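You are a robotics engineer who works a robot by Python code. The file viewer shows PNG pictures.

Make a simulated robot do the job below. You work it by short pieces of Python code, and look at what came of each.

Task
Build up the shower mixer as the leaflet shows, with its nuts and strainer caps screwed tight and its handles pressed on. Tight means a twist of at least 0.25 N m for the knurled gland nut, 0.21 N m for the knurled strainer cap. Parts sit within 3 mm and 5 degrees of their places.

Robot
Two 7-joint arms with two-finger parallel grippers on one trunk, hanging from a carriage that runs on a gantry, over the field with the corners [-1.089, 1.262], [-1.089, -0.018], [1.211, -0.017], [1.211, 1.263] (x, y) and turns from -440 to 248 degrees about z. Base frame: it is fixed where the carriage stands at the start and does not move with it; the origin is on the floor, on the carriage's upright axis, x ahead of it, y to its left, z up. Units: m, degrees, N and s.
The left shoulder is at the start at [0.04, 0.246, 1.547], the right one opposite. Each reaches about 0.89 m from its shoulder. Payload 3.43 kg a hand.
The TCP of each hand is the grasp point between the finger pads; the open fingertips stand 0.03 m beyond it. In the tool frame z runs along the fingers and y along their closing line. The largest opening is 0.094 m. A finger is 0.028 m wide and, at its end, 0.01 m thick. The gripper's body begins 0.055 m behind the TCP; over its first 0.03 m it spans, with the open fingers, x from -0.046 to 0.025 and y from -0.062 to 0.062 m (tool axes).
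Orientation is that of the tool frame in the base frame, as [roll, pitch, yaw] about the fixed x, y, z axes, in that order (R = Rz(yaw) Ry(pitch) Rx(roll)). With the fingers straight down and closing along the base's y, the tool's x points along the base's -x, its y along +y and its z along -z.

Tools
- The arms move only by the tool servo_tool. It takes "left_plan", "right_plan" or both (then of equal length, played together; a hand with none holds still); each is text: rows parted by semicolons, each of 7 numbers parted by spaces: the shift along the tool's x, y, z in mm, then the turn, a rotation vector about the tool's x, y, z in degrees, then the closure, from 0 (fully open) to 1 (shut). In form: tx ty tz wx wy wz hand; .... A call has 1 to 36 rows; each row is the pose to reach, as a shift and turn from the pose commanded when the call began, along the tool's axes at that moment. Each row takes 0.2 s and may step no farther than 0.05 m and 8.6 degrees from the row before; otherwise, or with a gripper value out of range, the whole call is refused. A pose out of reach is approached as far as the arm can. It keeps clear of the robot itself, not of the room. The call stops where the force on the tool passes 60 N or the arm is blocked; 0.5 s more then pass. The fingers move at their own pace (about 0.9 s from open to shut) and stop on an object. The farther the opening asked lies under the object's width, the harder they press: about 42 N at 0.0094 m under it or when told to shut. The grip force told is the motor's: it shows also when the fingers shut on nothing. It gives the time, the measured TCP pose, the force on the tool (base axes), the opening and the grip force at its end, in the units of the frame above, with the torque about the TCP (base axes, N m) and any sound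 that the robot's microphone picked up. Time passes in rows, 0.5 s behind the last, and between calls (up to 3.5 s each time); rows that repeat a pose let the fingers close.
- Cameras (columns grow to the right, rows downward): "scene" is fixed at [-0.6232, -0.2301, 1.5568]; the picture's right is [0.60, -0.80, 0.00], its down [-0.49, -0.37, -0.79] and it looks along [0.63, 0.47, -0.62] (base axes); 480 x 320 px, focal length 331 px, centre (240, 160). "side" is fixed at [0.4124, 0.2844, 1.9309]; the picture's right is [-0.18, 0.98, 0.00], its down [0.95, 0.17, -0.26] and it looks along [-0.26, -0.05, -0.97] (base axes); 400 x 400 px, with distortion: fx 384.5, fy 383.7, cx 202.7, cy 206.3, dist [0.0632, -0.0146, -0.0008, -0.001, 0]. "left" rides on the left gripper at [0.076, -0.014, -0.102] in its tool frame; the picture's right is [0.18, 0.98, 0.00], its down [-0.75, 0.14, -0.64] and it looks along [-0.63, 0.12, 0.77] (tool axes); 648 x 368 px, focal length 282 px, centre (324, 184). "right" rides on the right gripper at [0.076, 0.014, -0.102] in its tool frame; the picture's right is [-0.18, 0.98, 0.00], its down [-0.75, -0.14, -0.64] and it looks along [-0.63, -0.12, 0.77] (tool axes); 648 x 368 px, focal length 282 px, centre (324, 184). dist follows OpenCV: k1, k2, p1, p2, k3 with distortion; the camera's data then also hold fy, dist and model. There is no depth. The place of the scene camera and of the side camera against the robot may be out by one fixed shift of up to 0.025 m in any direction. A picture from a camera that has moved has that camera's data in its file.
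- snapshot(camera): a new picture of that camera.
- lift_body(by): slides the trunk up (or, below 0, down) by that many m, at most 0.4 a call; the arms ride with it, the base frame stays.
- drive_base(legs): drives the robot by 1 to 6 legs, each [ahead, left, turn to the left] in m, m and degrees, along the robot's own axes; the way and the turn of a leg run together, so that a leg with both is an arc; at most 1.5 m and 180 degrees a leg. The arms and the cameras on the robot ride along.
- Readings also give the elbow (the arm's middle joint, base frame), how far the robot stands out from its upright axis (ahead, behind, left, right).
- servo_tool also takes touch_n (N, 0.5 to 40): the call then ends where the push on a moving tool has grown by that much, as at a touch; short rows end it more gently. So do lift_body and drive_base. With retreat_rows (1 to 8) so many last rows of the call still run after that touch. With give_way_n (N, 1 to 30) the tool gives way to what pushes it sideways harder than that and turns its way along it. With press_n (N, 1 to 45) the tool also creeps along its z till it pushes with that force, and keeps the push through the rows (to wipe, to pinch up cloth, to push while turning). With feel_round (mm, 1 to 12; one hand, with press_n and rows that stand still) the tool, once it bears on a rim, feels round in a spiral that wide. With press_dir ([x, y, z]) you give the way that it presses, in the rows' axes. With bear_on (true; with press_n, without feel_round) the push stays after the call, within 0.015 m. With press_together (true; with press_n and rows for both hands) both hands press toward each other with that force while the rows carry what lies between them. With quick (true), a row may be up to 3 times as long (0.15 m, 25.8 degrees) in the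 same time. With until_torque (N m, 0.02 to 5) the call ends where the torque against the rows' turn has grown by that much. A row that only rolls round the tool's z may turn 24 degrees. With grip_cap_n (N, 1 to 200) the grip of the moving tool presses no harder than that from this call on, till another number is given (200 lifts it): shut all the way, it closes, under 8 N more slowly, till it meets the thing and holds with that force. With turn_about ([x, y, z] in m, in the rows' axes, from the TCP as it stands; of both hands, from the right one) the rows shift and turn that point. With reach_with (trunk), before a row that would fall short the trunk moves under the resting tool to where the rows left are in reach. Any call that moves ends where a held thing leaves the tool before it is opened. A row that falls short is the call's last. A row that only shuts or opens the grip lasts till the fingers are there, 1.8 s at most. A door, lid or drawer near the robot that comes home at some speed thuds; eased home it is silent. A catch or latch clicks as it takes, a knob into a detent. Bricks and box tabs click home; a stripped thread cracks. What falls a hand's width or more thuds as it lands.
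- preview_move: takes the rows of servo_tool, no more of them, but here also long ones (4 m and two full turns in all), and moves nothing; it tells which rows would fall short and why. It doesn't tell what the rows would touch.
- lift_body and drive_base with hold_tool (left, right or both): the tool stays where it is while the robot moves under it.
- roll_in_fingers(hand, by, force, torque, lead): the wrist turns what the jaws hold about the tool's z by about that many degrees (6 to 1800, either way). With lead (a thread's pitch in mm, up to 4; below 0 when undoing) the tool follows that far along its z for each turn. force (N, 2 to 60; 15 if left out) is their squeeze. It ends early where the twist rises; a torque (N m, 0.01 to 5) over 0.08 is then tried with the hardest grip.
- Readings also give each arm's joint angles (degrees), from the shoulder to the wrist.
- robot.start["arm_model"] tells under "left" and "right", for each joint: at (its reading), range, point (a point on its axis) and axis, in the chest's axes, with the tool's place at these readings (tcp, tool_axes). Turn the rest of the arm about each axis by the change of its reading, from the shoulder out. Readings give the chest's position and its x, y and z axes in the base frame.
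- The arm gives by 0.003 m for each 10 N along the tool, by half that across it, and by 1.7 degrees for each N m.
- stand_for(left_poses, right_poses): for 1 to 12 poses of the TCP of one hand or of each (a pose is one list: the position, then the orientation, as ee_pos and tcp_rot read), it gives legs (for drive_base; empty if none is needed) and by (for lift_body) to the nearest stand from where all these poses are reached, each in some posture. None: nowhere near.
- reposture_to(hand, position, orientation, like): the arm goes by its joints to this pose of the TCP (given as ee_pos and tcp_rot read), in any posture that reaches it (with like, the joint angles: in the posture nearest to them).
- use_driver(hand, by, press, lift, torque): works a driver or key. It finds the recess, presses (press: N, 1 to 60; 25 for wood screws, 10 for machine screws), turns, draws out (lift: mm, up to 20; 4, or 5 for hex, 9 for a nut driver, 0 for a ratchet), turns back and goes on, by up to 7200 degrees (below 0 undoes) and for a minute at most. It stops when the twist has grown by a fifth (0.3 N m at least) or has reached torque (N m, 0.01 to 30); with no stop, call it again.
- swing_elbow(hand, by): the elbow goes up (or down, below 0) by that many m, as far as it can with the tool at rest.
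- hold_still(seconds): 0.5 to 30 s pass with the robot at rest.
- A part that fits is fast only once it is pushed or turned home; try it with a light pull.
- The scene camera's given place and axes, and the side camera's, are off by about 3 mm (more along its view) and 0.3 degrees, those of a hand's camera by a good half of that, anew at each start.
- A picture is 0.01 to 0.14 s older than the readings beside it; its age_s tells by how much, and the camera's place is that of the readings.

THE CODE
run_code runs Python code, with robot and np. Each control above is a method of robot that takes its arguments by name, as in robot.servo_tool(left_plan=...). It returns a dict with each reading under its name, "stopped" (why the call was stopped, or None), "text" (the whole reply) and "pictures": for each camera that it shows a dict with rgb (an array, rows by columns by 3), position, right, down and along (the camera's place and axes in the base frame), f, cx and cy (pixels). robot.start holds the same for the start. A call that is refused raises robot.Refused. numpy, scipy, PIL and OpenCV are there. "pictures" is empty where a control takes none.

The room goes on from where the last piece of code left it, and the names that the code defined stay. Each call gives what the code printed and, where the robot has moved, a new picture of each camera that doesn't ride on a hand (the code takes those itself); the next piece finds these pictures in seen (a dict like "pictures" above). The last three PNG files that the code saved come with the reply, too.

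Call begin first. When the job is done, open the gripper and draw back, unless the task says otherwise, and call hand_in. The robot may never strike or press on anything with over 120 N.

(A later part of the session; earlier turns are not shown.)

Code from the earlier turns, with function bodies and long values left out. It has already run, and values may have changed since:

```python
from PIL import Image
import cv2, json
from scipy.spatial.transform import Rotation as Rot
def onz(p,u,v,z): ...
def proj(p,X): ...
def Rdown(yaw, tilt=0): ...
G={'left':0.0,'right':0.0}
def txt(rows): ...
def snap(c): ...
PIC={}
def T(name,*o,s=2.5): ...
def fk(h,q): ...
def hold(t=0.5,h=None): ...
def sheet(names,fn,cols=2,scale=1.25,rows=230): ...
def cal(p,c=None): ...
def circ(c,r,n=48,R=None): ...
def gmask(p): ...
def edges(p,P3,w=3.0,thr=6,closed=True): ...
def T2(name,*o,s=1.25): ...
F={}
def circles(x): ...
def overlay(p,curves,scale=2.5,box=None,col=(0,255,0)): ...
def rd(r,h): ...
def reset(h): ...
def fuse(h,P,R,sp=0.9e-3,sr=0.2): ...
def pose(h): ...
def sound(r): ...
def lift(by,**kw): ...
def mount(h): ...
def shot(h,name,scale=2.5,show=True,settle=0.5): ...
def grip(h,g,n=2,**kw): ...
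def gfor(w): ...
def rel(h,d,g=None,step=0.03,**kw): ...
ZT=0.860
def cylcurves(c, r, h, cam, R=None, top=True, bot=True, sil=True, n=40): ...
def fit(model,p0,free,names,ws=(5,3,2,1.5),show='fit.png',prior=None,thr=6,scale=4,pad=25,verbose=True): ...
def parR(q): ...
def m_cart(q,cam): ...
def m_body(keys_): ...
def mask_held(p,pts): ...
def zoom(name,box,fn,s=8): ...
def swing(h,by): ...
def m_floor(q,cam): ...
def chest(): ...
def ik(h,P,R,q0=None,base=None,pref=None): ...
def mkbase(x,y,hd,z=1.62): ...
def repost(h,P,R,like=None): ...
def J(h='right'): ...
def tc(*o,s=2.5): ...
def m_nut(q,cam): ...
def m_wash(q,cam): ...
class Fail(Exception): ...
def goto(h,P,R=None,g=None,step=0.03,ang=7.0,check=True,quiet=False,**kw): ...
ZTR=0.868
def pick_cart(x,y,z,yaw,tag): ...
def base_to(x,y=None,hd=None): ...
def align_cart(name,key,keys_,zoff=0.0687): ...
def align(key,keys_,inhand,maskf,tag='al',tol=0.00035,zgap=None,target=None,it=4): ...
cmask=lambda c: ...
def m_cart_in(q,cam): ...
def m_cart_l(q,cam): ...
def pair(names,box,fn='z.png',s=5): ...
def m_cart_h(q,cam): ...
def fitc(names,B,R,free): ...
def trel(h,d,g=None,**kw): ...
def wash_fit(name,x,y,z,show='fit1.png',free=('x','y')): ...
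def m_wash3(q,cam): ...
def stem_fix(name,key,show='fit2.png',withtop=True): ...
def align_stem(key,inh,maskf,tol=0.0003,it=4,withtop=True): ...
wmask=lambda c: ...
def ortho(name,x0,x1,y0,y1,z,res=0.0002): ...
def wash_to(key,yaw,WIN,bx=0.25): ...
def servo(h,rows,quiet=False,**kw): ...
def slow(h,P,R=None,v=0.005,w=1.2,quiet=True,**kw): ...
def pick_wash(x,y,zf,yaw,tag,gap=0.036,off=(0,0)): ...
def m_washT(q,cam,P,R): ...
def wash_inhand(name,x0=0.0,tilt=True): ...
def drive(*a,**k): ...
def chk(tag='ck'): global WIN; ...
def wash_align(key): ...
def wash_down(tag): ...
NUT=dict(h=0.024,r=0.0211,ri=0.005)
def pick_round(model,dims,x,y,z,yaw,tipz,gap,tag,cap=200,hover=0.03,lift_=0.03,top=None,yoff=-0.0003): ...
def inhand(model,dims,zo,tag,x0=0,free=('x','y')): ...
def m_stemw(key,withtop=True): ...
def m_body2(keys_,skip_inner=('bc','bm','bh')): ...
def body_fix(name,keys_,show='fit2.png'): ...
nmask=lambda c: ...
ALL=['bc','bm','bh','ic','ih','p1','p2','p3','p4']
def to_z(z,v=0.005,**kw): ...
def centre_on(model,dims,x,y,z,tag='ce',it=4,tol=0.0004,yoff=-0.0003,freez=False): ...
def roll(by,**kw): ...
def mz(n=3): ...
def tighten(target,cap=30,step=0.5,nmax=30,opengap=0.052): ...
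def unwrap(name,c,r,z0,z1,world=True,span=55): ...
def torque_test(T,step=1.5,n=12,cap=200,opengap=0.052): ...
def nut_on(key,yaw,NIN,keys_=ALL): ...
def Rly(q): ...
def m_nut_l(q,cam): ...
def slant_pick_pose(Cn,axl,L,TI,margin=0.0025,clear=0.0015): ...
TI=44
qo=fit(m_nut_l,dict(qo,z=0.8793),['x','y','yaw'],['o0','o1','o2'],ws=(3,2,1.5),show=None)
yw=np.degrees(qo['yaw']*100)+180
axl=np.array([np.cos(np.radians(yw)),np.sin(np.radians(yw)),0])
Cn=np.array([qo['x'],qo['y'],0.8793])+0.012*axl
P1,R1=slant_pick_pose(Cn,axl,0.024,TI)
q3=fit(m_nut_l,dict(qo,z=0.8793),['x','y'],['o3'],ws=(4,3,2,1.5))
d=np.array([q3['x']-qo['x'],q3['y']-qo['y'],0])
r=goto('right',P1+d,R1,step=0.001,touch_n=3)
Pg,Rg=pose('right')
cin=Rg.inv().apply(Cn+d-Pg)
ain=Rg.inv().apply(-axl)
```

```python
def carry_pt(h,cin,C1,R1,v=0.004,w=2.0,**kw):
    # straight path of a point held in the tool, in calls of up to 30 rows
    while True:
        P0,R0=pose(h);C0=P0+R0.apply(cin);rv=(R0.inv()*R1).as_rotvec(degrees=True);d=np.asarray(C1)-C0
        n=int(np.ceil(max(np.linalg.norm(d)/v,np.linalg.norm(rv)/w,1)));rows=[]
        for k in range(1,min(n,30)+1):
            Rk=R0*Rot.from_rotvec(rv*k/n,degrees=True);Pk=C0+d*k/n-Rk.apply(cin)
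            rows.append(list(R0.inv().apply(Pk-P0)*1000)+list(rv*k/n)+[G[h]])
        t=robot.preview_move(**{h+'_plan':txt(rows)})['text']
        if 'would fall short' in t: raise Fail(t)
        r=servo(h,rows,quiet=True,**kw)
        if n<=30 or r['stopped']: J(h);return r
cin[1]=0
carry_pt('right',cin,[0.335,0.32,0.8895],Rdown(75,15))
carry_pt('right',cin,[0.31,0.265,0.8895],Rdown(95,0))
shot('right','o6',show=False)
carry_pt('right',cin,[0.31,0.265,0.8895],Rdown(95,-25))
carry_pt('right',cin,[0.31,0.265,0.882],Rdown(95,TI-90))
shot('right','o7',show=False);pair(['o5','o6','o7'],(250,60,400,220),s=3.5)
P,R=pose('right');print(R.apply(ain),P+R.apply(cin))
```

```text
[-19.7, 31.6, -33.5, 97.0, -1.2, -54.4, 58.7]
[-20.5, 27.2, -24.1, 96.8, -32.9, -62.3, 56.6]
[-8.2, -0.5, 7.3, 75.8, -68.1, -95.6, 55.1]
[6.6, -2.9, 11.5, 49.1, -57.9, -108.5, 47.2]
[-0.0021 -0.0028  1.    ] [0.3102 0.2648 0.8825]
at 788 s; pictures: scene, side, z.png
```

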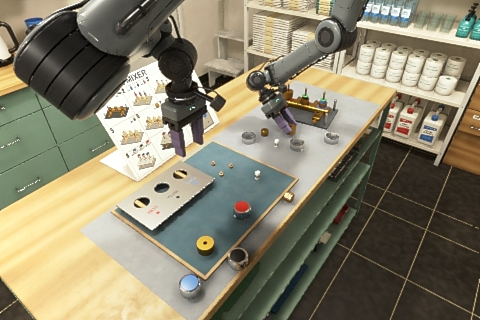

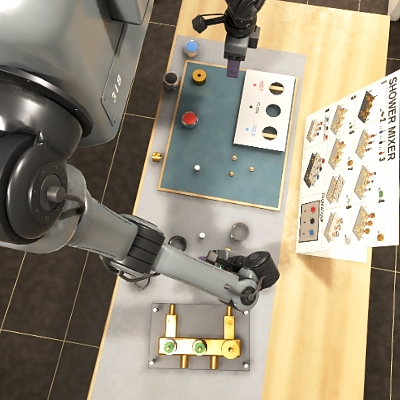

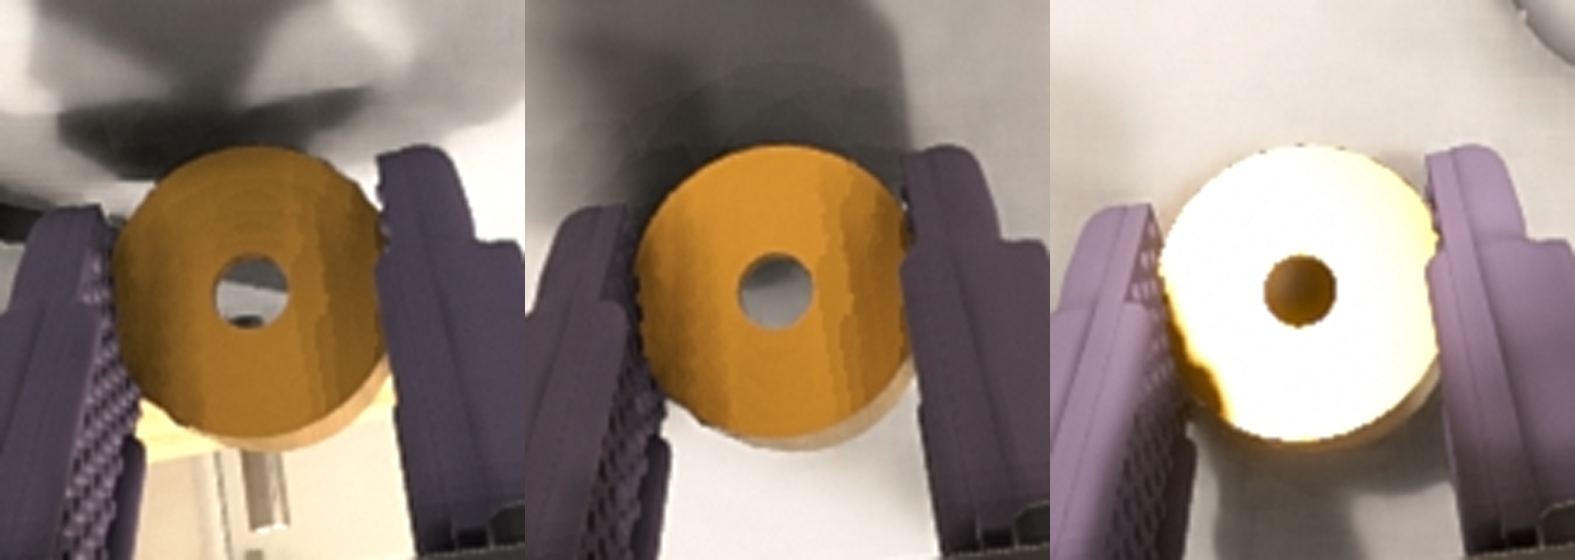

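```python
r=rel('right',[0,0,-0.014],step=0.001,touch_n=3)
P,R=pose('right');print('nut centre',P+R.apply(cin))
grip('right',gfor(0.056),quiet=True)
lift(0.04)
goto('right',[0.31,0.265,0.95],Rdown(95,0),step=0.01,ang=4);J()
shot('right','o8');
```

```text
right t 790.7 pos [0.3086, 0.2785, 0.8959] rot [-179.7, -45.8, -85.2] F [-0.6, 0.4, 0.0] M [-0.05, 0.0, -0.01] gap 0.0386 gf 42.4 stop stopped in row 10 (right hand): the force on the tool changed by as much as was asked; the commanded pose now lies on the row's line, as far along as the tool got
   >> stopped in row 10 (right hand): the force on the tool changed by as much as was asked; the commanded pose now lies on the row's line, as far along as the tool got
nut centre [0.3099 0.2648 0.8747]
chest [0.0838, 0.05, 1.6161] None [-0.1907, 0.2687, 1.1538] [0.3085, 0.2793, 0.935]
right t 795.6 pos [0.3096, 0.2649, 0.9502] rot [179.5, 0.0, -85.4] F [0.3, 0.5, 0.7] M [0.01, -0.06, 0.01] gap 0.0566 gf 0.1 stop None
[-19.2, 27.6, -25.2, 95.8, -33.3, -61.6, 57.7]
at 796 s; pictures: scene, side, o8.png
```

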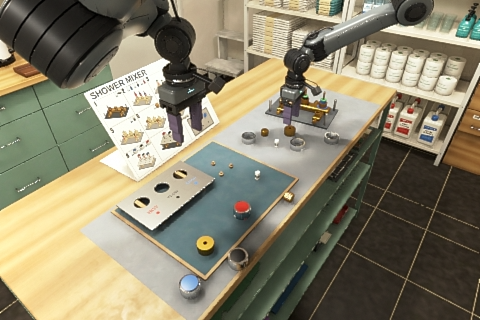

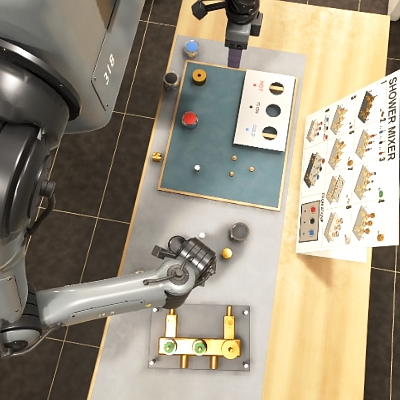

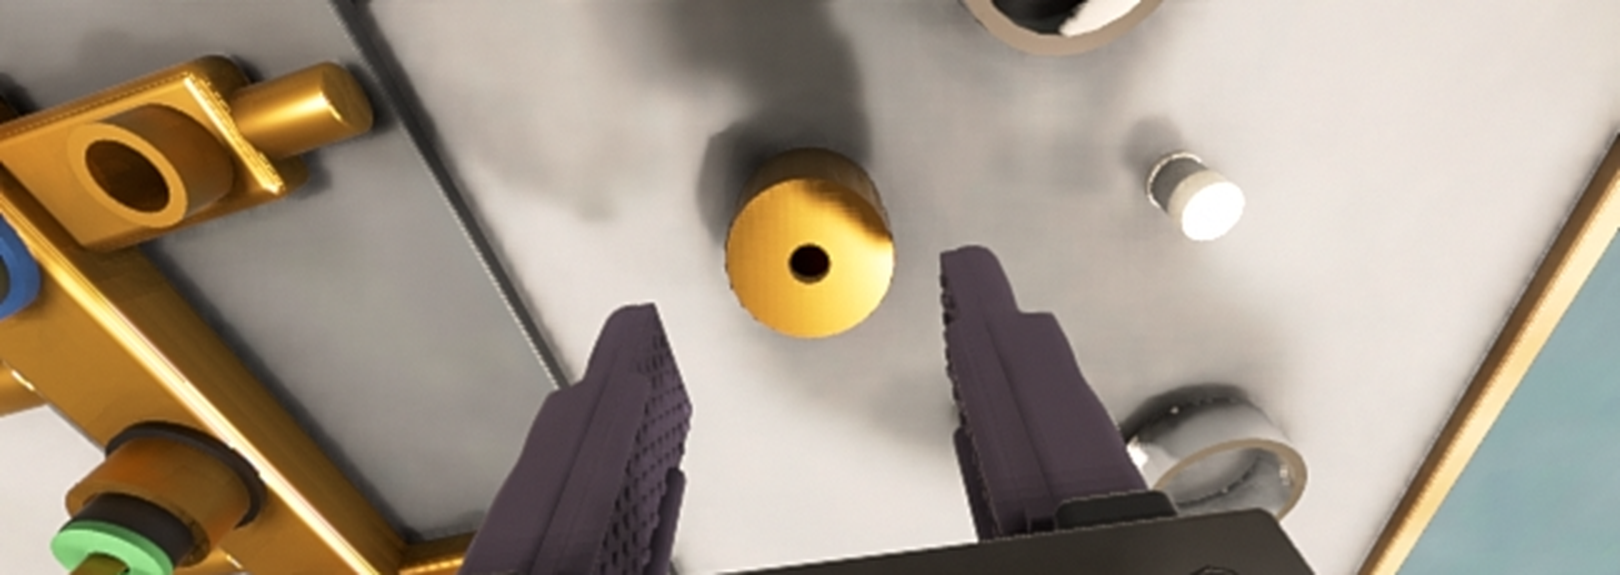

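```python
X=onz(cal(PIC['o8']),809/2.5,262/2.5,0.884);print(X)
base_to(0.22,0.0)
NIN=pick_round(m_nut,NUT,X[0],X[1],ZT,50,0.002,0.056,'n12',cap=200,lift_=0.012)
def chkn(model=m_nut,dims=NUT,ref=None):
    ref=NIN if ref is None else ref
    v=inhand(model,dims,ref[2],'ck',x0=ref[0])
    if np.linalg.norm(v-ref)>0.001: raise Fail('moved in hand')
slow('right',[0.42,0.295,0.912],v=0.006);chkn()
```

```text
[0.309  0.2645 0.884 ]
base [0.2155, -0.0001, 88.4] None [-0.0554, 0.2189, 1.1542] [0.4451, 0.2156, 0.9509]
off [-0.9506  1.0903] 0.46 88
off [-0.0447 -1.2826] 0.35 85
off [0.0464 0.1394] 0.43 88
right t 807.2 pos [0.3107, 0.2651, 0.8913] rot [179.9, -0.1, -130.1] F [-0.4, 0.3, 0.7] M [0.02, 0.01, -0.01] gap 0.0386 gf 41.8 stop None
in hand [-0.1679 -0.2201 32.0237] 0.51 60 gap 0.0386 F [-0.1, -0.14, -0.58]
in hand [-0.1548 -0.3391 32.0231] 0.45 60 gap 0.0386 F [0.2, 0.46, -1.09]
at 814 s; pictures: scene, side, fit1.png, fit2.png
```

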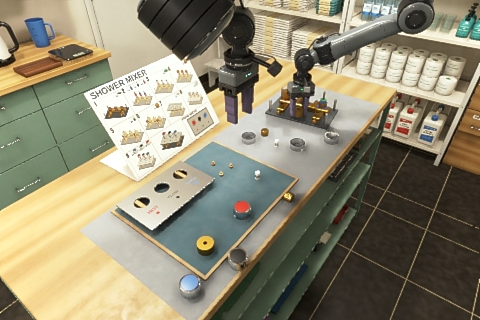

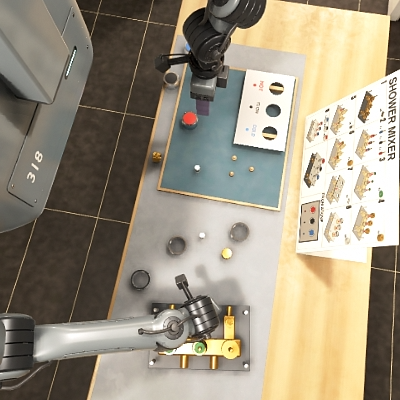

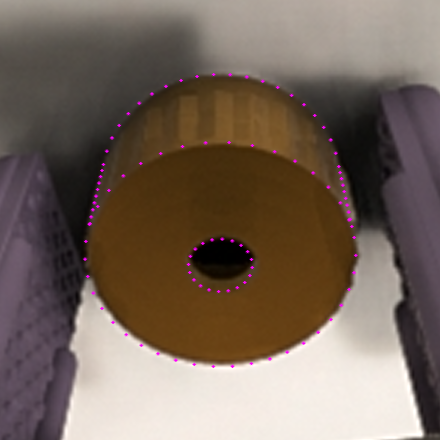

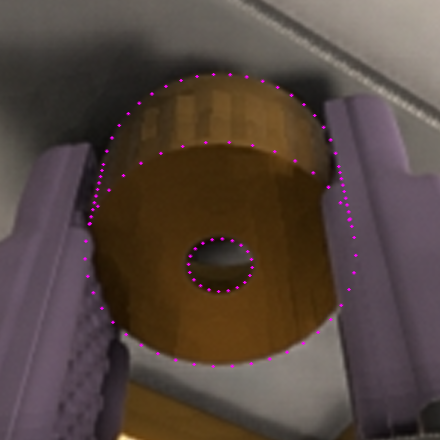

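```python
def nut_on(key,NIN,keys_=ALL):
    P,R=pose('right')
    slow('right',[P[0],P[1],0.968+NIN[2]],v=0.006);chkn()
    slow('right',np.r_[(F[key]-R.apply(NIN))[:2],0.968+NIN[2]],v=0.006);J()
    align(key,keys_,NIN,nmask,it=4,tol=0.001)
    to_z(0.945+NIN[2])
    align(key,keys_,NIN,nmask,it=5,tol=0.0005);J()
    r=rel('right',[0,0,-0.02],step=0.001,touch_n=3)
    if r['stopped']: raise Fail('stem hit')
    align(key,keys_,NIN,nmask,it=3,tol=0.0006)
    r=rel('right',[0,0,-0.02],step=0.001,touch_n=4)
    zb=pose('right')[0][2]-NIN[2];print('nut bottom',zb)
    if zb>0.914: raise Fail('high')
    grip('right',gfor(0.05),quiet=True)
    centre_on(m_nut,NUT,*F[key][:2],0.9117,it=3)
nut_on('bm',NIN)
```

```text
in hand [ 0.7439 -0.2721 32.0239] 0.21 45 gap 0.0386 F [0.0, 0.01, -0.83]
[-16.5, 4.8, 6.2, 96.5, -34.6, -78.5, 67.7]
body seen at [ 0.775   0.0351 -0.314 ] med 0.21 143
need [  0.9314   0.7482 -53.4875]
body seen at [ 0.8024 -0.1736 -0.1146] med 0.21 140
need [  0.1545   0.0874 -53.1754]
body seen at [ 0.2159  0.0244 -0.3131] med 0.19 144
need [ -0.6811   0.1084 -29.7216]
body seen at [ 0.3107 -0.3782 -0.3173] med 0.21 142
need [ -0.044   -0.6376 -29.4003]
body seen at [ 0.4211 -0.6675 -0.4494] med 0.21 143
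need [ -0.044   -0.6049 -29.3613]
body seen at [ 0.306   0.2096 -0.7074] med 0.18 145
need [ -0.0878   0.9882 -29.8011]
body seen at [ 0.7586  0.0429 -0.7668] med 0.18 144
need [  0.424   -0.3358 -30.0704]
[-15.4, 7.5, 2.8, 91.7, -31.3, -74.3, 67.9]
right t 832.5 pos [0.498, 0.3075, 0.9572] rot [179.9, 0.0, -130.1] F [-0.3, -0.1, -1.5] M [-0.01, -0.02, 0.01] gap 0.0386 gf 42.6 stop None
body seen at [ 0.8102 -0.3877 -0.554 ] med 0.2 132
need [  0.202   -0.5224 -10.0018]
right t 835.4 pos [0.4983, 0.3068, 0.9505] rot [179.9, 0.0, -130.1] F [-0.3, -0.2, -1.0] M [-0.03, 0.01, 0.0] gap 0.0386 gf 41.6 stop stopped in row 9 (right hand): the force on the tool changed by as much as was asked; the commanded pose now lies on the row's line, as far along as the tool got
   >> stopped in row 9 (right hand): the force on the tool changed by as much as was asked; the commanded pose now lies on the row's line, as far along as the tool got
nut bottom 0.918476340860953
Traceback (most recent call last):
  File "code105", line 17, in <module>
    nut_on('bm',NIN)
    ~~~~~~^^^^^^^^^^
  File "code105", line 14, in nut_on
    if zb>0.914: raise Fail('high')
                 ^^^^^^^^^^^^^^^^^^
Fail: high
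at 835 s; pictures: scene, side, fit2.png
```

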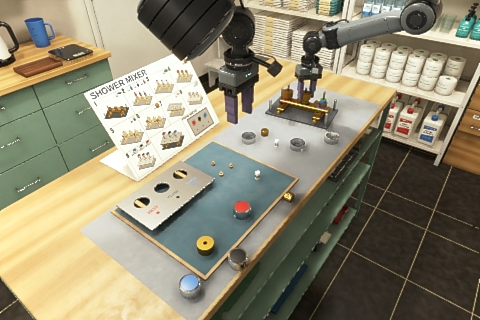

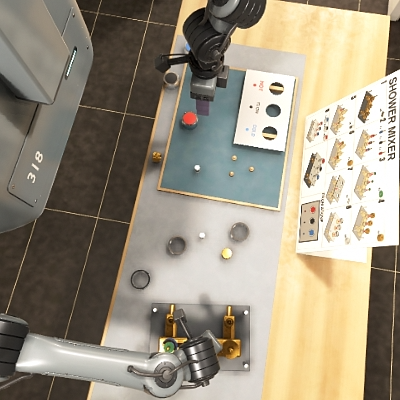

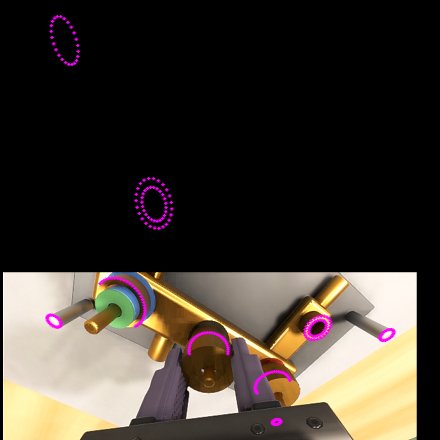

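```python
shot('right','n13',show=False);zoom('n13',(250,50,400,210),'z.png',6)
v=inhand(m_nut,NUT,NIN[2],'ck');P,R=pose('right');c=P+R.apply(v);mask_held(PIC['ck'],nmask(c));D=body_fix('ck',ALL,show=None);print(F['bm']+D-c)
```

```text
in hand [ 0.8946  0.0149 32.0242] 0.3 40 gap 0.0386 F [-0.18, 0.43, -0.95]
body seen at [0.9942 0.1439 0.5695] med 0.24 132
[ 0.0013  0.0009 -0.0034]
at 836 s; pictures: scene, side, z.png, fit2.png
```

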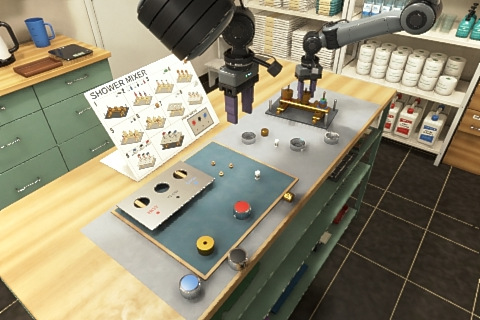

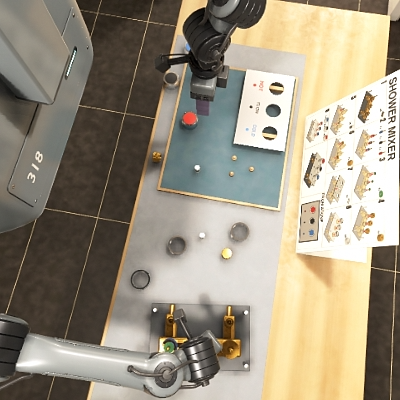

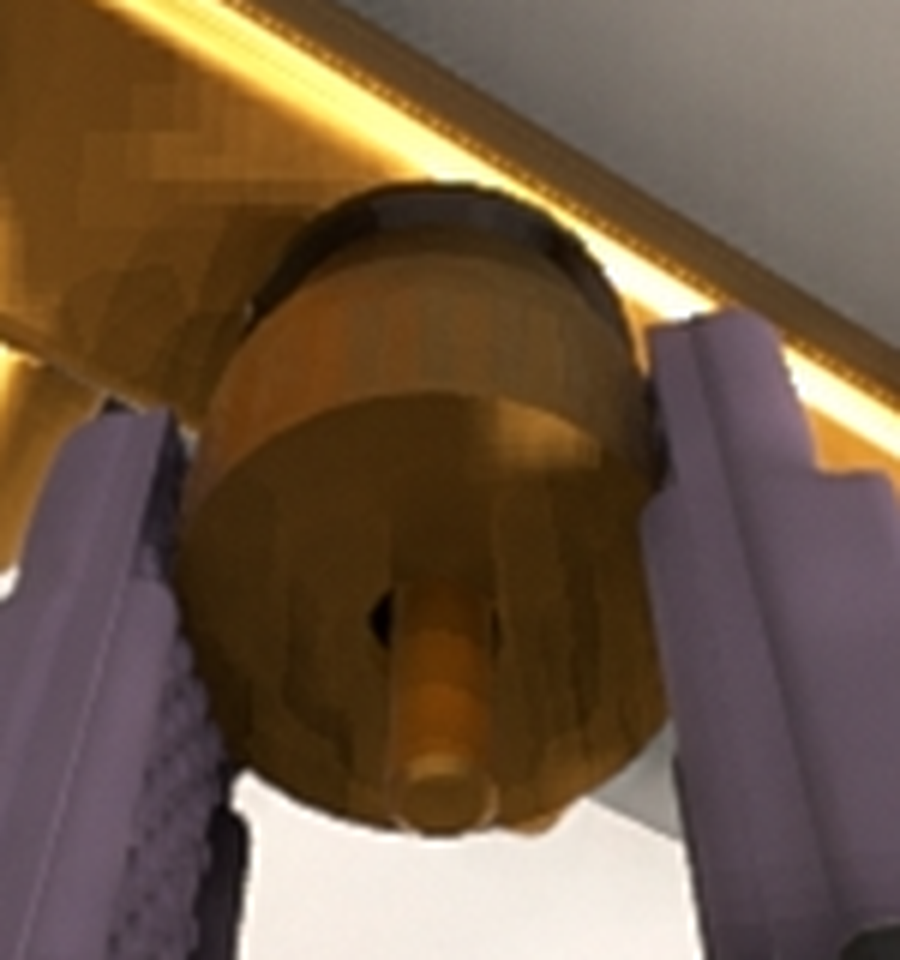

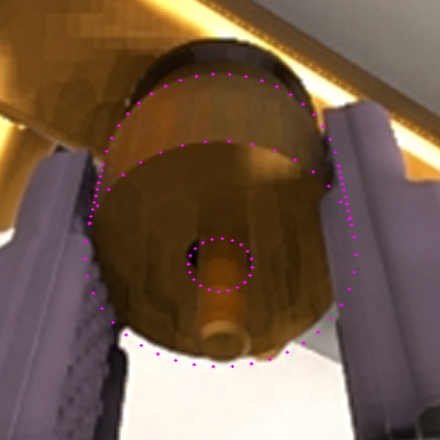

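```python
def pairg(names,box,fn='z.png',s=5,g=0.6):
    Image.fromarray(np.hstack([cv2.resize((255*(PIC[n]['rgb'][box[1]:box[3],box[0]:box[2]]/255)**g).astype(np.uint8),None,fx=s,fy=s,interpolation=cv2.INTER_CUBIC) for n in names])).save(fn)
pairg(['n12c','ck','n5'],(265,75,380,205),s=5)
```

```text
at 836 s; pictures: z.png
```

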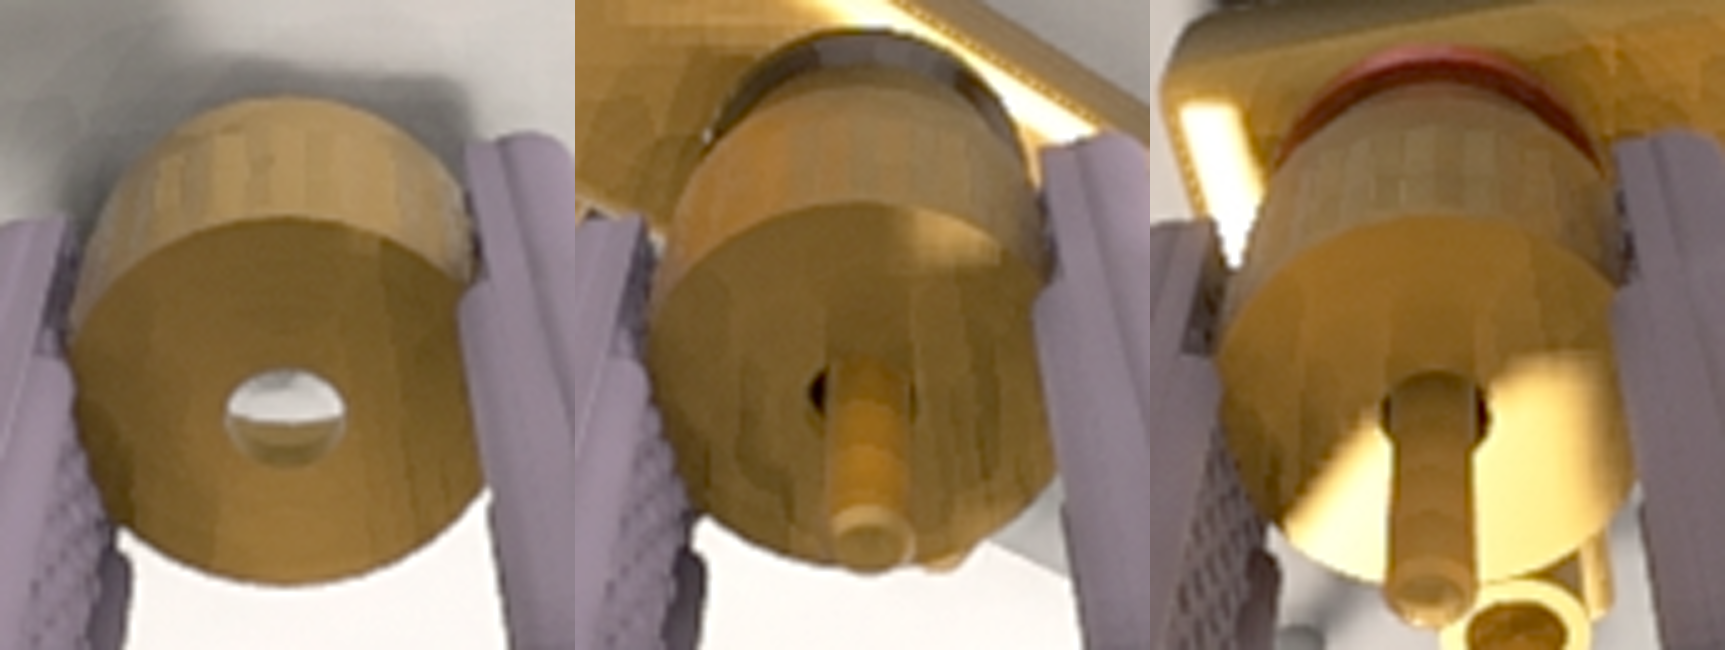

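```python
NIN=np.array([-0.0002,-0.0003,0.0347])
v=inhand(m_nut,NUT,NIN[2],'ck',free=('x','y'))
rel('right',[0,0,0.001],quiet=True)
align('bm',ALL,NIN,nmask,it=3,tol=0.0004)
zoom('al',(250,50,400,210),'z.png',5)
r=rel('right',[0,0,-0.010],step=0.001,touch_n=4)
zb=pose('right')[0][2]-NIN[2];print('nut bottom',zb)
```

```text
in hand [-0.0521 -0.2385 34.6994] 0.44 54 gap 0.0386 F [-0.48, -0.29, -0.81]
body seen at [1.0675 0.1684 0.5847] med 0.26 133
need [ 0.3513  0.3045 -1.3974]
body seen at [1.3474 0.2947 0.3572] med 0.26 132
need [ 0.3762  0.2584 -1.4179]
body seen at [ 1.4633 -0.1013  0.371 ] med 0.25 134
need [ 0.197  -0.3372 -1.5256]
right t 841.9 pos [0.4977, 0.3075, 0.9465] rot [179.9, 0.0, -130.1] F [0.9, 0.0, 0.3] M [-0.04, -0.01, 0.0] gap 0.0386 gf 41.6 stop stopped in row 8 (right hand): the force on the tool changed by as much as was asked; the commanded pose now lies on the row's line, as far along as the tool got
   >> stopped in row 8 (right hand): the force on the tool changed by as much as was asked; the commanded pose now lies on the row's line, as far along as the tool got
nut bottom 0.9118
at 842 s; pictures: scene, side, fit2.png, z.png
```

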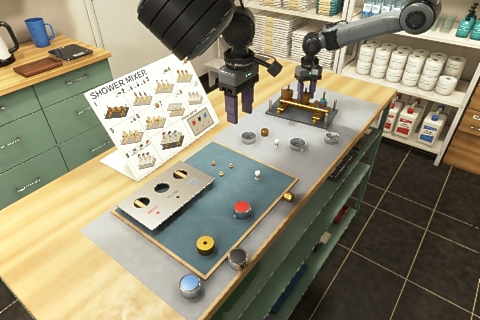

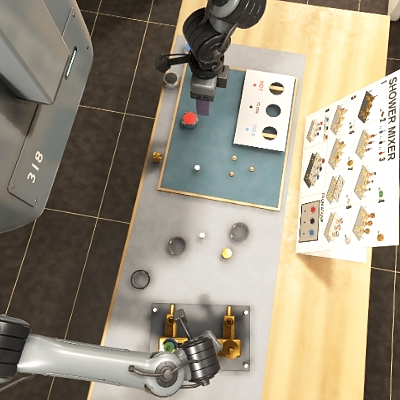

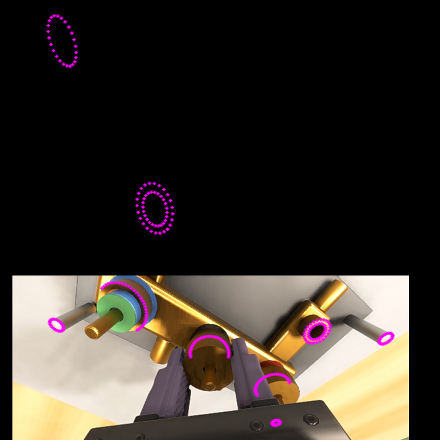

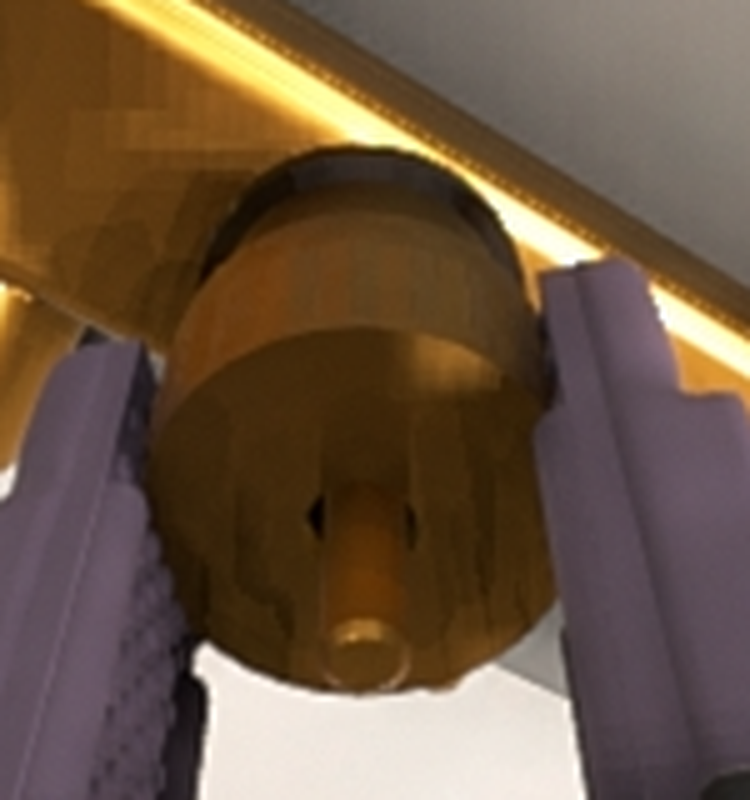

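```python
grip('right',gfor(0.05),quiet=True)
rel('right',[0,0,-0.0025],quiet=True)
centre_on(m_nut,NUT,*F['bm'][:2],0.9117,it=3)
r=roll(1440,force=15,lead=1.5,torque=0.35)
shot('right','n14',show=False)
q=fit(m_nut,dict(NUT,x=F['bm'][0],y=F['bm'][1],z=0.9075,ax=0,ay=0),['x','y','z'],['n14'],ws=(3,2,1.5))
```

```text
off [ 0.4998 -1.2392] 0.42 83 z 0.9117
off [-0.1985 -0.3907] 0.4 87 z 0.9117
off [-0.2521 -0.4855] 0.37 86 z 0.9117
right t 913.3 pos [0.4981, 0.3081, 0.9399] rot [-180.0, -0.3, 138.9] F [0.0, -0.5, 0.6] M [-0.01, 0.01, 0.02] gap 0.0586 gf 0.0 stop None
   >> fingers rolled: 990.0
   >> strokes: 7
[-13.6, -5.8, 7.8, 84.7, 10.5, -70.1, 110.5]
{'h': 0.024, 'r': 0.0211, 'ri': 0.005, 'x': 0.4967, 'y': 0.3069, 'z': 0.9069, 'ax': 0.0, 'ay': 0.0, '_med': 0.4258, '_n': 85.0}
at 914 s; pictures: scene, side, fit1.png, fit.png
```

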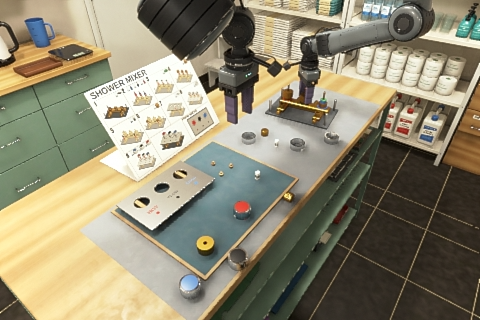

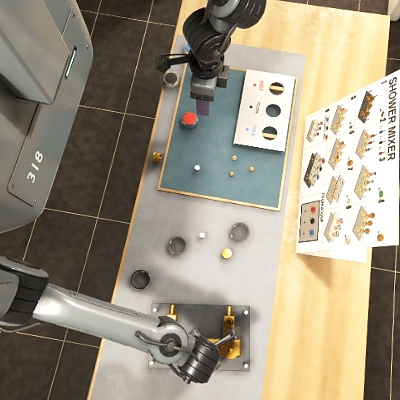

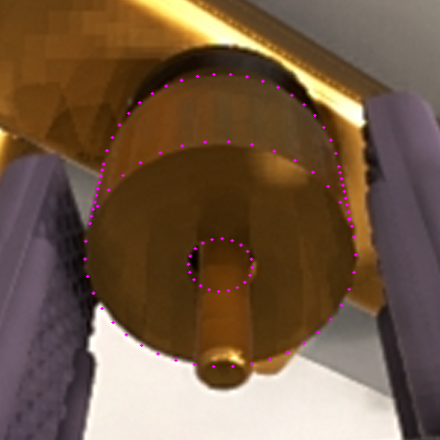

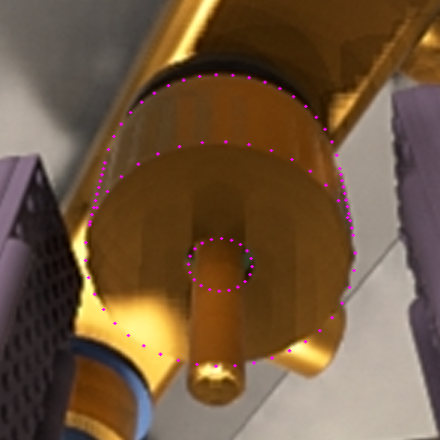

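```python
grip('right',gfor(0.054),quiet=True)
goto('right',pose('right')[0],Rdown(50),quiet=True)
centre_on(m_nut,NUT,*F['bm'][:2],0.9075,it=3)
r=roll(540,force=15,lead=1.5,torque=0.35)
```

```text
off [-0.1537 -0.3534] 0.45 86 z 0.9075
right t 947.2 pos [0.4972, 0.3059, 0.9386] rot [-179.9, -0.3, -71.9] F [-1.0, -1.1, 0.3] M [0.05, -0.03, -0.01] gap 0.0598 gf 0.1 stop the twist at the wrist rose to the torque asked for
   >> fingers rolled: 104.0
   >> strokes: 4
   >> stopped: the twist at the wrist rose to the torque asked for
[9.4, 38.5, -48.8, 80.4, -48.0, -44.8, 70.7]
at 947 s; pictures: scene, side, fit1.png
```

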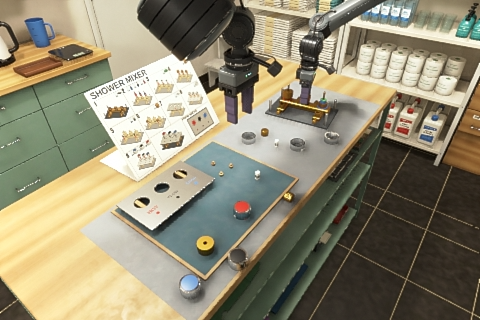

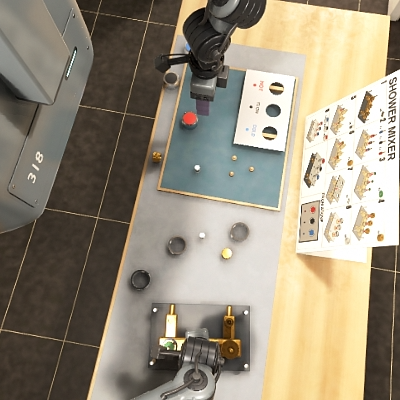

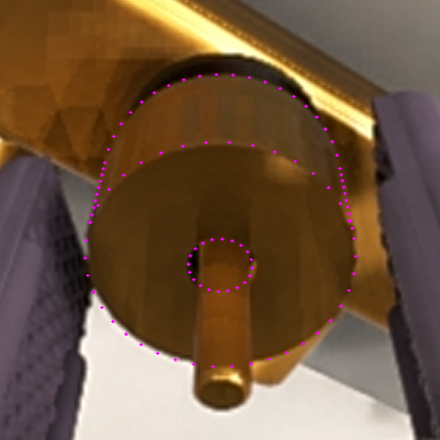

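```python
centre_on(m_nut,NUT,*F['bm'][:2],0.907,it=3)
torque_test(0.38,n=16)
torque_test(0.33,n=16)
```

```text
off [-0.0475  0.0944] 0.32 88 z 0.907
right t 950.1 pos [0.4972, 0.3059, 0.9387] rot [-179.9, -0.2, -73.1] F [0.9, 1.5, -0.6] M [0.17, 0.06, -0.1] gap 0.0386 gf 41.2 stop stopped in row 3 (right hand): the torque grew by the amount asked; the commanded pose is now the measured one
   >> stopped in row 3 (right hand): the torque grew by the amount asked; the commanded pose is now the measured one
turned 1.4 m0 0.02 M [0.17, 0.06, -0.1] stopped in row 3 (right hand): the torque grew by the amount asked; the commanded pose is now the measured one
right t 952.4 pos [0.4972, 0.306, 0.9388] rot [180.0, -0.2, -73.3] F [-0.1, -0.1, 1.2] M [-0.18, -0.16, -0.21] gap 0.0387 gf 42.4 stop stopped in row 2 (right hand): the torque grew by the amount asked; the commanded pose is now the measured one
   >> stopped in row 2 (right hand): the torque grew by the amount asked; the commanded pose is now the measured one
turned 0.8 m0 -0.05 M [-0.18, -0.16, -0.21] stopped in row 2 (right hand): the torque grew by the amount asked; the commanded pose is now the measured one
at 953 s; pictures: scene, side, fit1.png
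```

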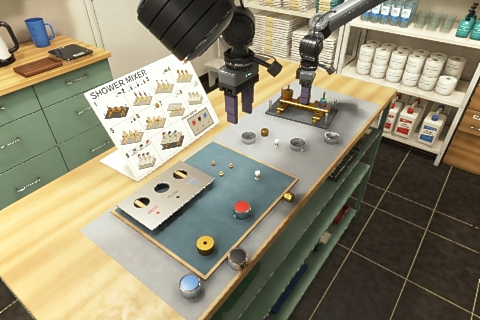

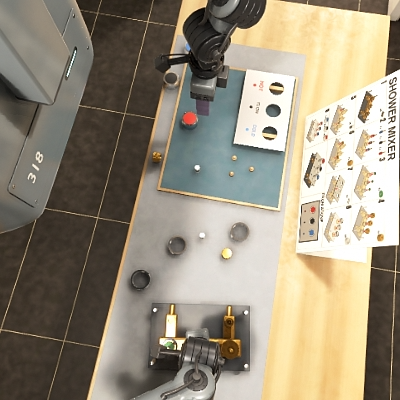

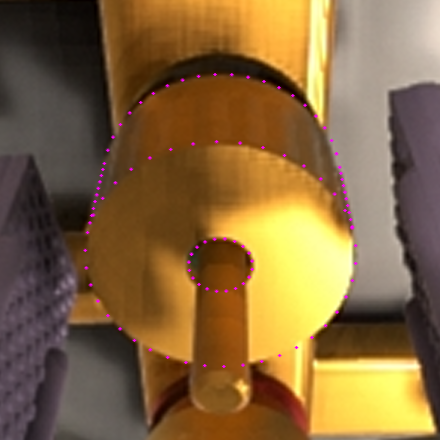

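```python
rel('right',[0,0,0.07],quiet=True)
goto('right',[0.42,0.22,1.02],Rdown(90),quiet=True);J()
base_to(-0.42,0.0)
goto('right',[-0.2732,0.164,0.97],Rdown(90),quiet=True);J()
NIN=pick_round(m_nut,NUT,-0.2732,0.164,ZTR,90,0.002,0.056,'n15',cap=200,lift_=0.006)
```

```text
[-4.1, 38.3, -41.9, 107.0, -62.2, -62.4, 107.8]
base [-0.4186, 0.0035, 88.3] None [-0.6882, 0.2196, 1.1546] [-0.2129, 0.2173, 1.019]
[-3.1, 35.3, -59.7, 101.2, -34.4, -64.6, 94.9]
off [-0.9438 -0.8977] 0.33 97
off [ 0.0411 -0.1265] 0.37 95
right t 968.6 pos [-0.2746, 0.1638, 0.9015] rot [180.0, -0.3, -90.1] F [0.6, 0.1, 0.6] M [0.04, 0.01, -0.01] gap 0.0414 gf 41.8 stop None
in hand [ 0.3366 -0.5737 32.6712] 0.47 77 gap 0.0414 F [0.04, 0.01, -0.73]
at 970 s; pictures: scene, side, fit1.png, fit2.png
```

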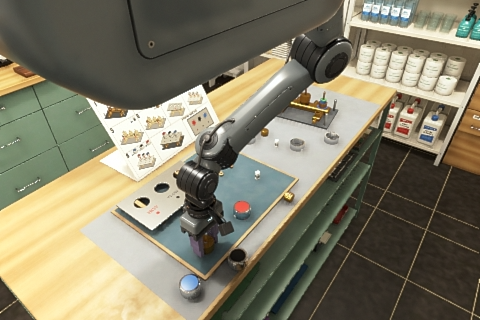

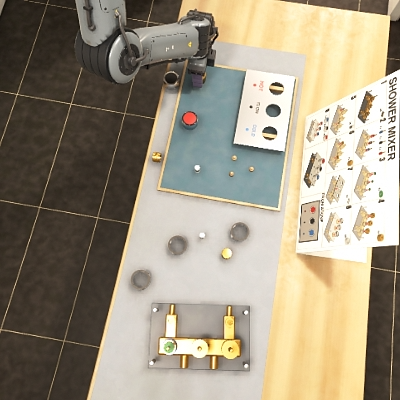

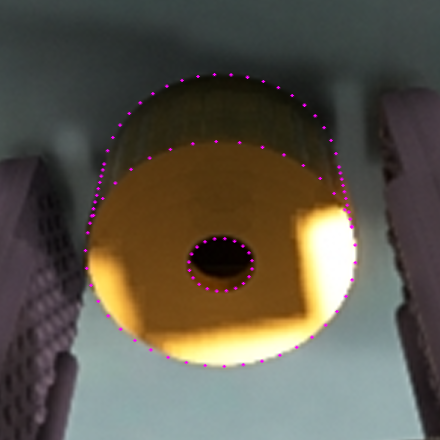

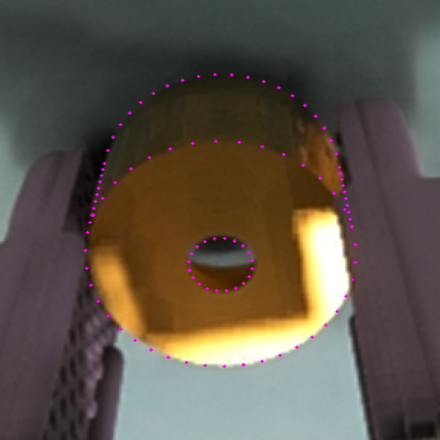

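```python
r=rel('right',[0,0,-0.009],step=0.001,touch_n=3,quiet=True)
grip('right',gfor(0.054),quiet=True)
P,R=pose('right');goto('right',[P[0],P[1],ZTR+0.0315],Rdown(70),quiet=True)
centre_on(m_nut,NUT,P[0],P[1],ZTR,it=3)
grip('right',1.0);zo=pose('right')[0][2]-ZTR
slow('right',pose('right')[0]+[0,0,0.006],v=0.003)
NIN=inhand(m_nut,NUT,zo,'n15c')
```

```text
right t 972.0 pos [-0.2742, 0.1645, 0.9012] rot [180.0, -0.3, -90.0] F [0.0, -0.7, -0.3] M [0.01, 0.01, 0.01] gap 0.0414 gf 42.2 stop stopped in row 9 (right hand): the force on the tool changed by as much as was asked; the commanded pose now lies on the row's line, as far along as the tool got
   >> stopped in row 9 (right hand): the force on the tool changed by as much as was asked; the commanded pose now lies on the row's line, as far along as the tool got
off [1.5607 0.0612] 0.41 96 z 0.868
off [-0.0778  0.4449] 0.44 99 z 0.868
off [-0.1155  0.522 ] 0.39 96 z 0.868
right t 977.3 pos [-0.2726, 0.1642, 0.8998] rot [179.9, 0.2, -109.7] F [0.6, -0.8, 0.0] M [-0.02, 0.0, 0.01] gap 0.0386 gf 41.8 stop None
in hand [ 0.0955 -0.4538 32.1897] 0.38 67 gap 0.0386 F [0.5, -0.04, -0.48]
at 979 s; pictures: scene, side, fit1.png, fit2.png
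```

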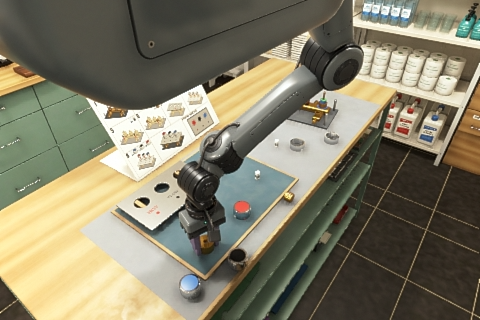

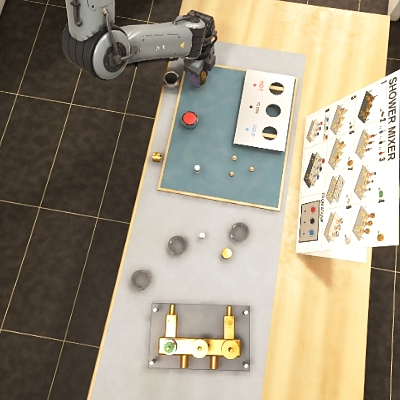

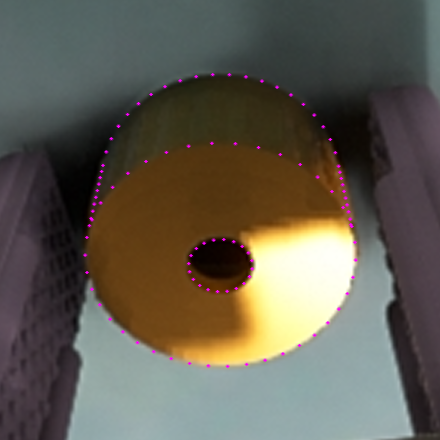

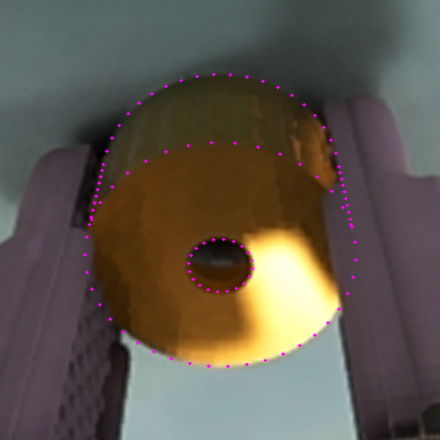

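```python
def chkn(model=m_nut,dims=NUT):
    global NIN
    v=inhand(model,dims,NIN[2],'ck',x0=NIN[0])
    if abs(v[0]-NIN[0])>0.0005 or abs(v[1]-NIN[1])>0.0006: raise Fail('moved in hand')
slow('right',[-0.22,0.255,0.907],v=0.008);chkn()
drive(dx=0.12);chkn()
drive(dx=0.14);chkn()
slow('right',pose('right')[0]*[1,1,0]+[0,0,0.927]);chkn()
drive(dx=0.15);chkn()
drive(dx=0.17);chkn();J()
```

```text
in hand [-0.0282 -0.4867 32.1893] 0.38 61 gap 0.0386 F [-0.29, 0.16, -1.37]
base [-0.2963, 0.005, 88.7] None [-0.5691, 0.2178, 1.1531] [-0.1016, 0.257, 0.9074]
in hand [ 0.0702 -0.3886 32.1899] 0.31 60 gap 0.0386 F [-0.46, 0.13, -0.86]
base [-0.1603, -0.0022, 88.7] None [-0.436, 0.2166, 1.1536] [0.0332, 0.2556, 0.9068]
in hand [ 0.043  -0.4101 32.1899] 0.42 59 gap 0.0386 F [-0.17, -0.28, -0.97]
in hand [-0.0574 -0.4152 32.1904] 0.37 61 gap 0.0386 F [0.0, -0.28, -1.1]
base [-0.0117, 0.0032, 88.7] None [-0.2872, 0.218, 1.1535] [0.1817, 0.2563, 0.9283]
in hand [ 0.134  -0.8426 32.1898] 0.53 63 gap 0.0386 F [-0.21, -0.49, -0.83]
base [0.1552, -0.0011, 88.6] None [-0.1181, 0.2179, 1.1541] [0.3516, 0.2567, 0.9279]
in hand [ 0.0848 -0.4382 32.1897] 0.54 64 gap 0.0386 F [0.06, 0.07, -1.55]
[-0.5, 30.5, -45.8, 85.5, -38.0, -56.1, 101.1]
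at 993 s; pictures: scene, side, fit2.png
```

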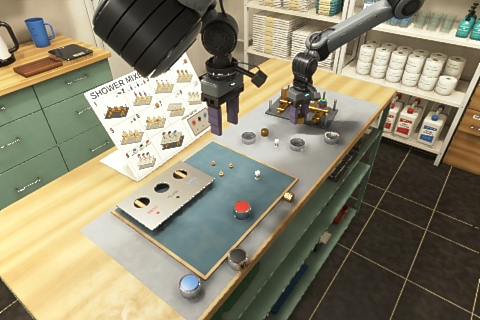

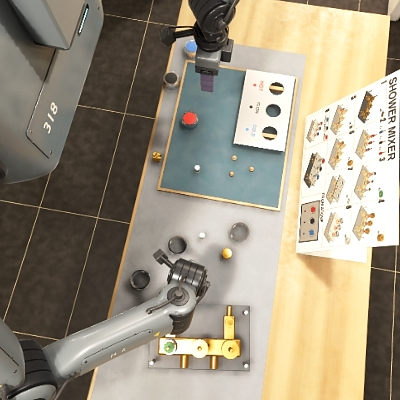

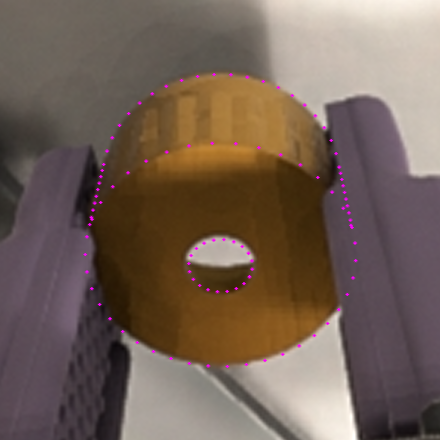

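```python
for a,b in(('nc','bc'),('nm','bm'),('nh','bh')): F[a]=F[b]*[1,1,0]+[0,0,0.9315]
def m_body2(keys_):
    def m(q,cam):
        d=np.array([q['dx'],q['dy'],q.get('dz',0)]);out=[]
        for k in keys_:
            if (F[k]-cam)@(LOOK[0])<0.04: continue
            if k[0]=='b':
                a=np.arctan2(*(cam-F[k])[[1,0]])+np.linspace(-1.7,1.7,30);out.append((F[k]+d+0.017*np.stack([np.cos(a),np.sin(a),0*a],1),False))
            else:
                for r in RAD[k[0]]: out.append((circ(F[k]+d,r,24 if r<0.012 else 40),True))
        return out
    return m
RAD={'i':[0.0072,0.0106],'p':[0.0046],'n':[0.0209]}
LOOK=[None]
def body_fix(name,keys_,show='fit2.png'):
    p=PIC[name];LOOK[0]=p['along'];q=cal(p)
    ks=[k for k in keys_ if (F[k]-q['position'])@q['along']>0.04 and -10<proj(q,F[k])[0]<658 and -10<proj(q,F[k])[1]<260]
    qb=fit(m_body2(ks),dict(dx=0,dy=0,dz=0),['dx','dy','dz'],[name],ws=(3,2,1.5),show=show,verbose=False)
    D=np.array([qb['dx'],qb['dy'],qb['dz']]);print('body seen at',D*1000,'med',round(qb['_med'],2),qb['_n'],ks);return D
slow('right',[0.352,0.29,0.927]);drive(dx=0.07);chkn()
nut_on('bc',NIN,['bc','nm','nh','ic','ih','p1','p2','p3','p4'])
```

```text
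base [0.2228, 0.0003, 88.7] None [-0.0484, 0.2172, 1.155] [0.4214, 0.2889, 0.9264]
in hand [ 0.1303 -0.3558 32.189 ] 0.43 61 gap 0.0386 F [-0.06, 0.11, -0.91]
in hand [ 0.0428 -0.3283 32.1899] 0.35 63 gap 0.0386 F [0.11, 0.16, -0.74]
[-12.9, 41.4, -27.4, 102.4, -54.8, -55.2, 108.4]
body seen at [ 0.416   0.2957 -0.0472] med 0.17 145 ['bc', 'nm', 'nh', 'ic', 'ih', 'p2', 'p3', 'p4']
need [ -0.3606   1.1881 -51.9809]
body seen at [ 1.2295 -0.3481 -0.1417] med 0.18 145 ['bc', 'nm', 'nh', 'ic', 'ih', 'p2', 'p3', 'p4']
need [  1.0837  -0.6183 -52.538 ]
body seen at [ 0.4678 -0.2312  0.1957] med 0.15 144 ['bc', 'nm', 'nh', 'ic', 'ih', 'p2', 'p3', 'p4']
need [ -0.391   -0.2894 -52.2142]
body seen at [ 0.8328 -0.7126 -0.0363] med 0.13 129 ['bc', 'nm', 'nh', 'ic', 'ih', 'p2', 'p4']
need [  0.1269  -0.5002 -29.8462]
body seen at [ 0.7972 -1.1453  0.2297] med 0.15 129 ['bc', 'nm', 'nh', 'ic', 'ih', 'p2', 'p4']
need [  0.031   -0.4998 -29.753 ]
body seen at [ 0.8102 -1.4361  0.2832] med 0.15 129 ['bc', 'nm', 'nh', 'ic', 'ih', 'p2', 'p4']
need [  0.0475  -0.4757 -29.8058]
[-11.9, 40.5, -29.9, 98.2, -48.9, -53.9, 103.3]
right t 1013.7 pos [0.5096, 0.2331, 0.9577] rot [180.0, 0.4, -109.5] F [0.3, -0.3, -1.6] M [0.01, -0.02, -0.04] gap 0.0386 gf 42.1 stop None
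body seen at [ 0.6035 -0.5378  0.0882] med 0.13 70 ['bc', 'nm', 'ic', 'ih', 'p2', 'p4']
need [-0.241   0.1661 -9.8982]
right t 1017.8 pos [0.5097, 0.2337, 0.9437] rot [180.0, 0.4, -109.5] F [0.5, 0.2, 0.3] M [-0.03, -0.02, -0.02] gap 0.0386 gf 41.4 stop stopped in row 16 (right hand): the force on the tool changed by as much as was asked; the commanded pose now lies on the row's line, as far along as the tool got
   >> stopped in row 16 (right hand): the force on the tool changed by as much as was asked; the commanded pose now lies on the row's line, as far along as the tool got
nut bottom 0.9115103360427108
off [ 0.1764 -0.1346] 0.51 93 z 0.9117
at 1019 s; pictures: scene, side, fit2.png, fit1.png
```

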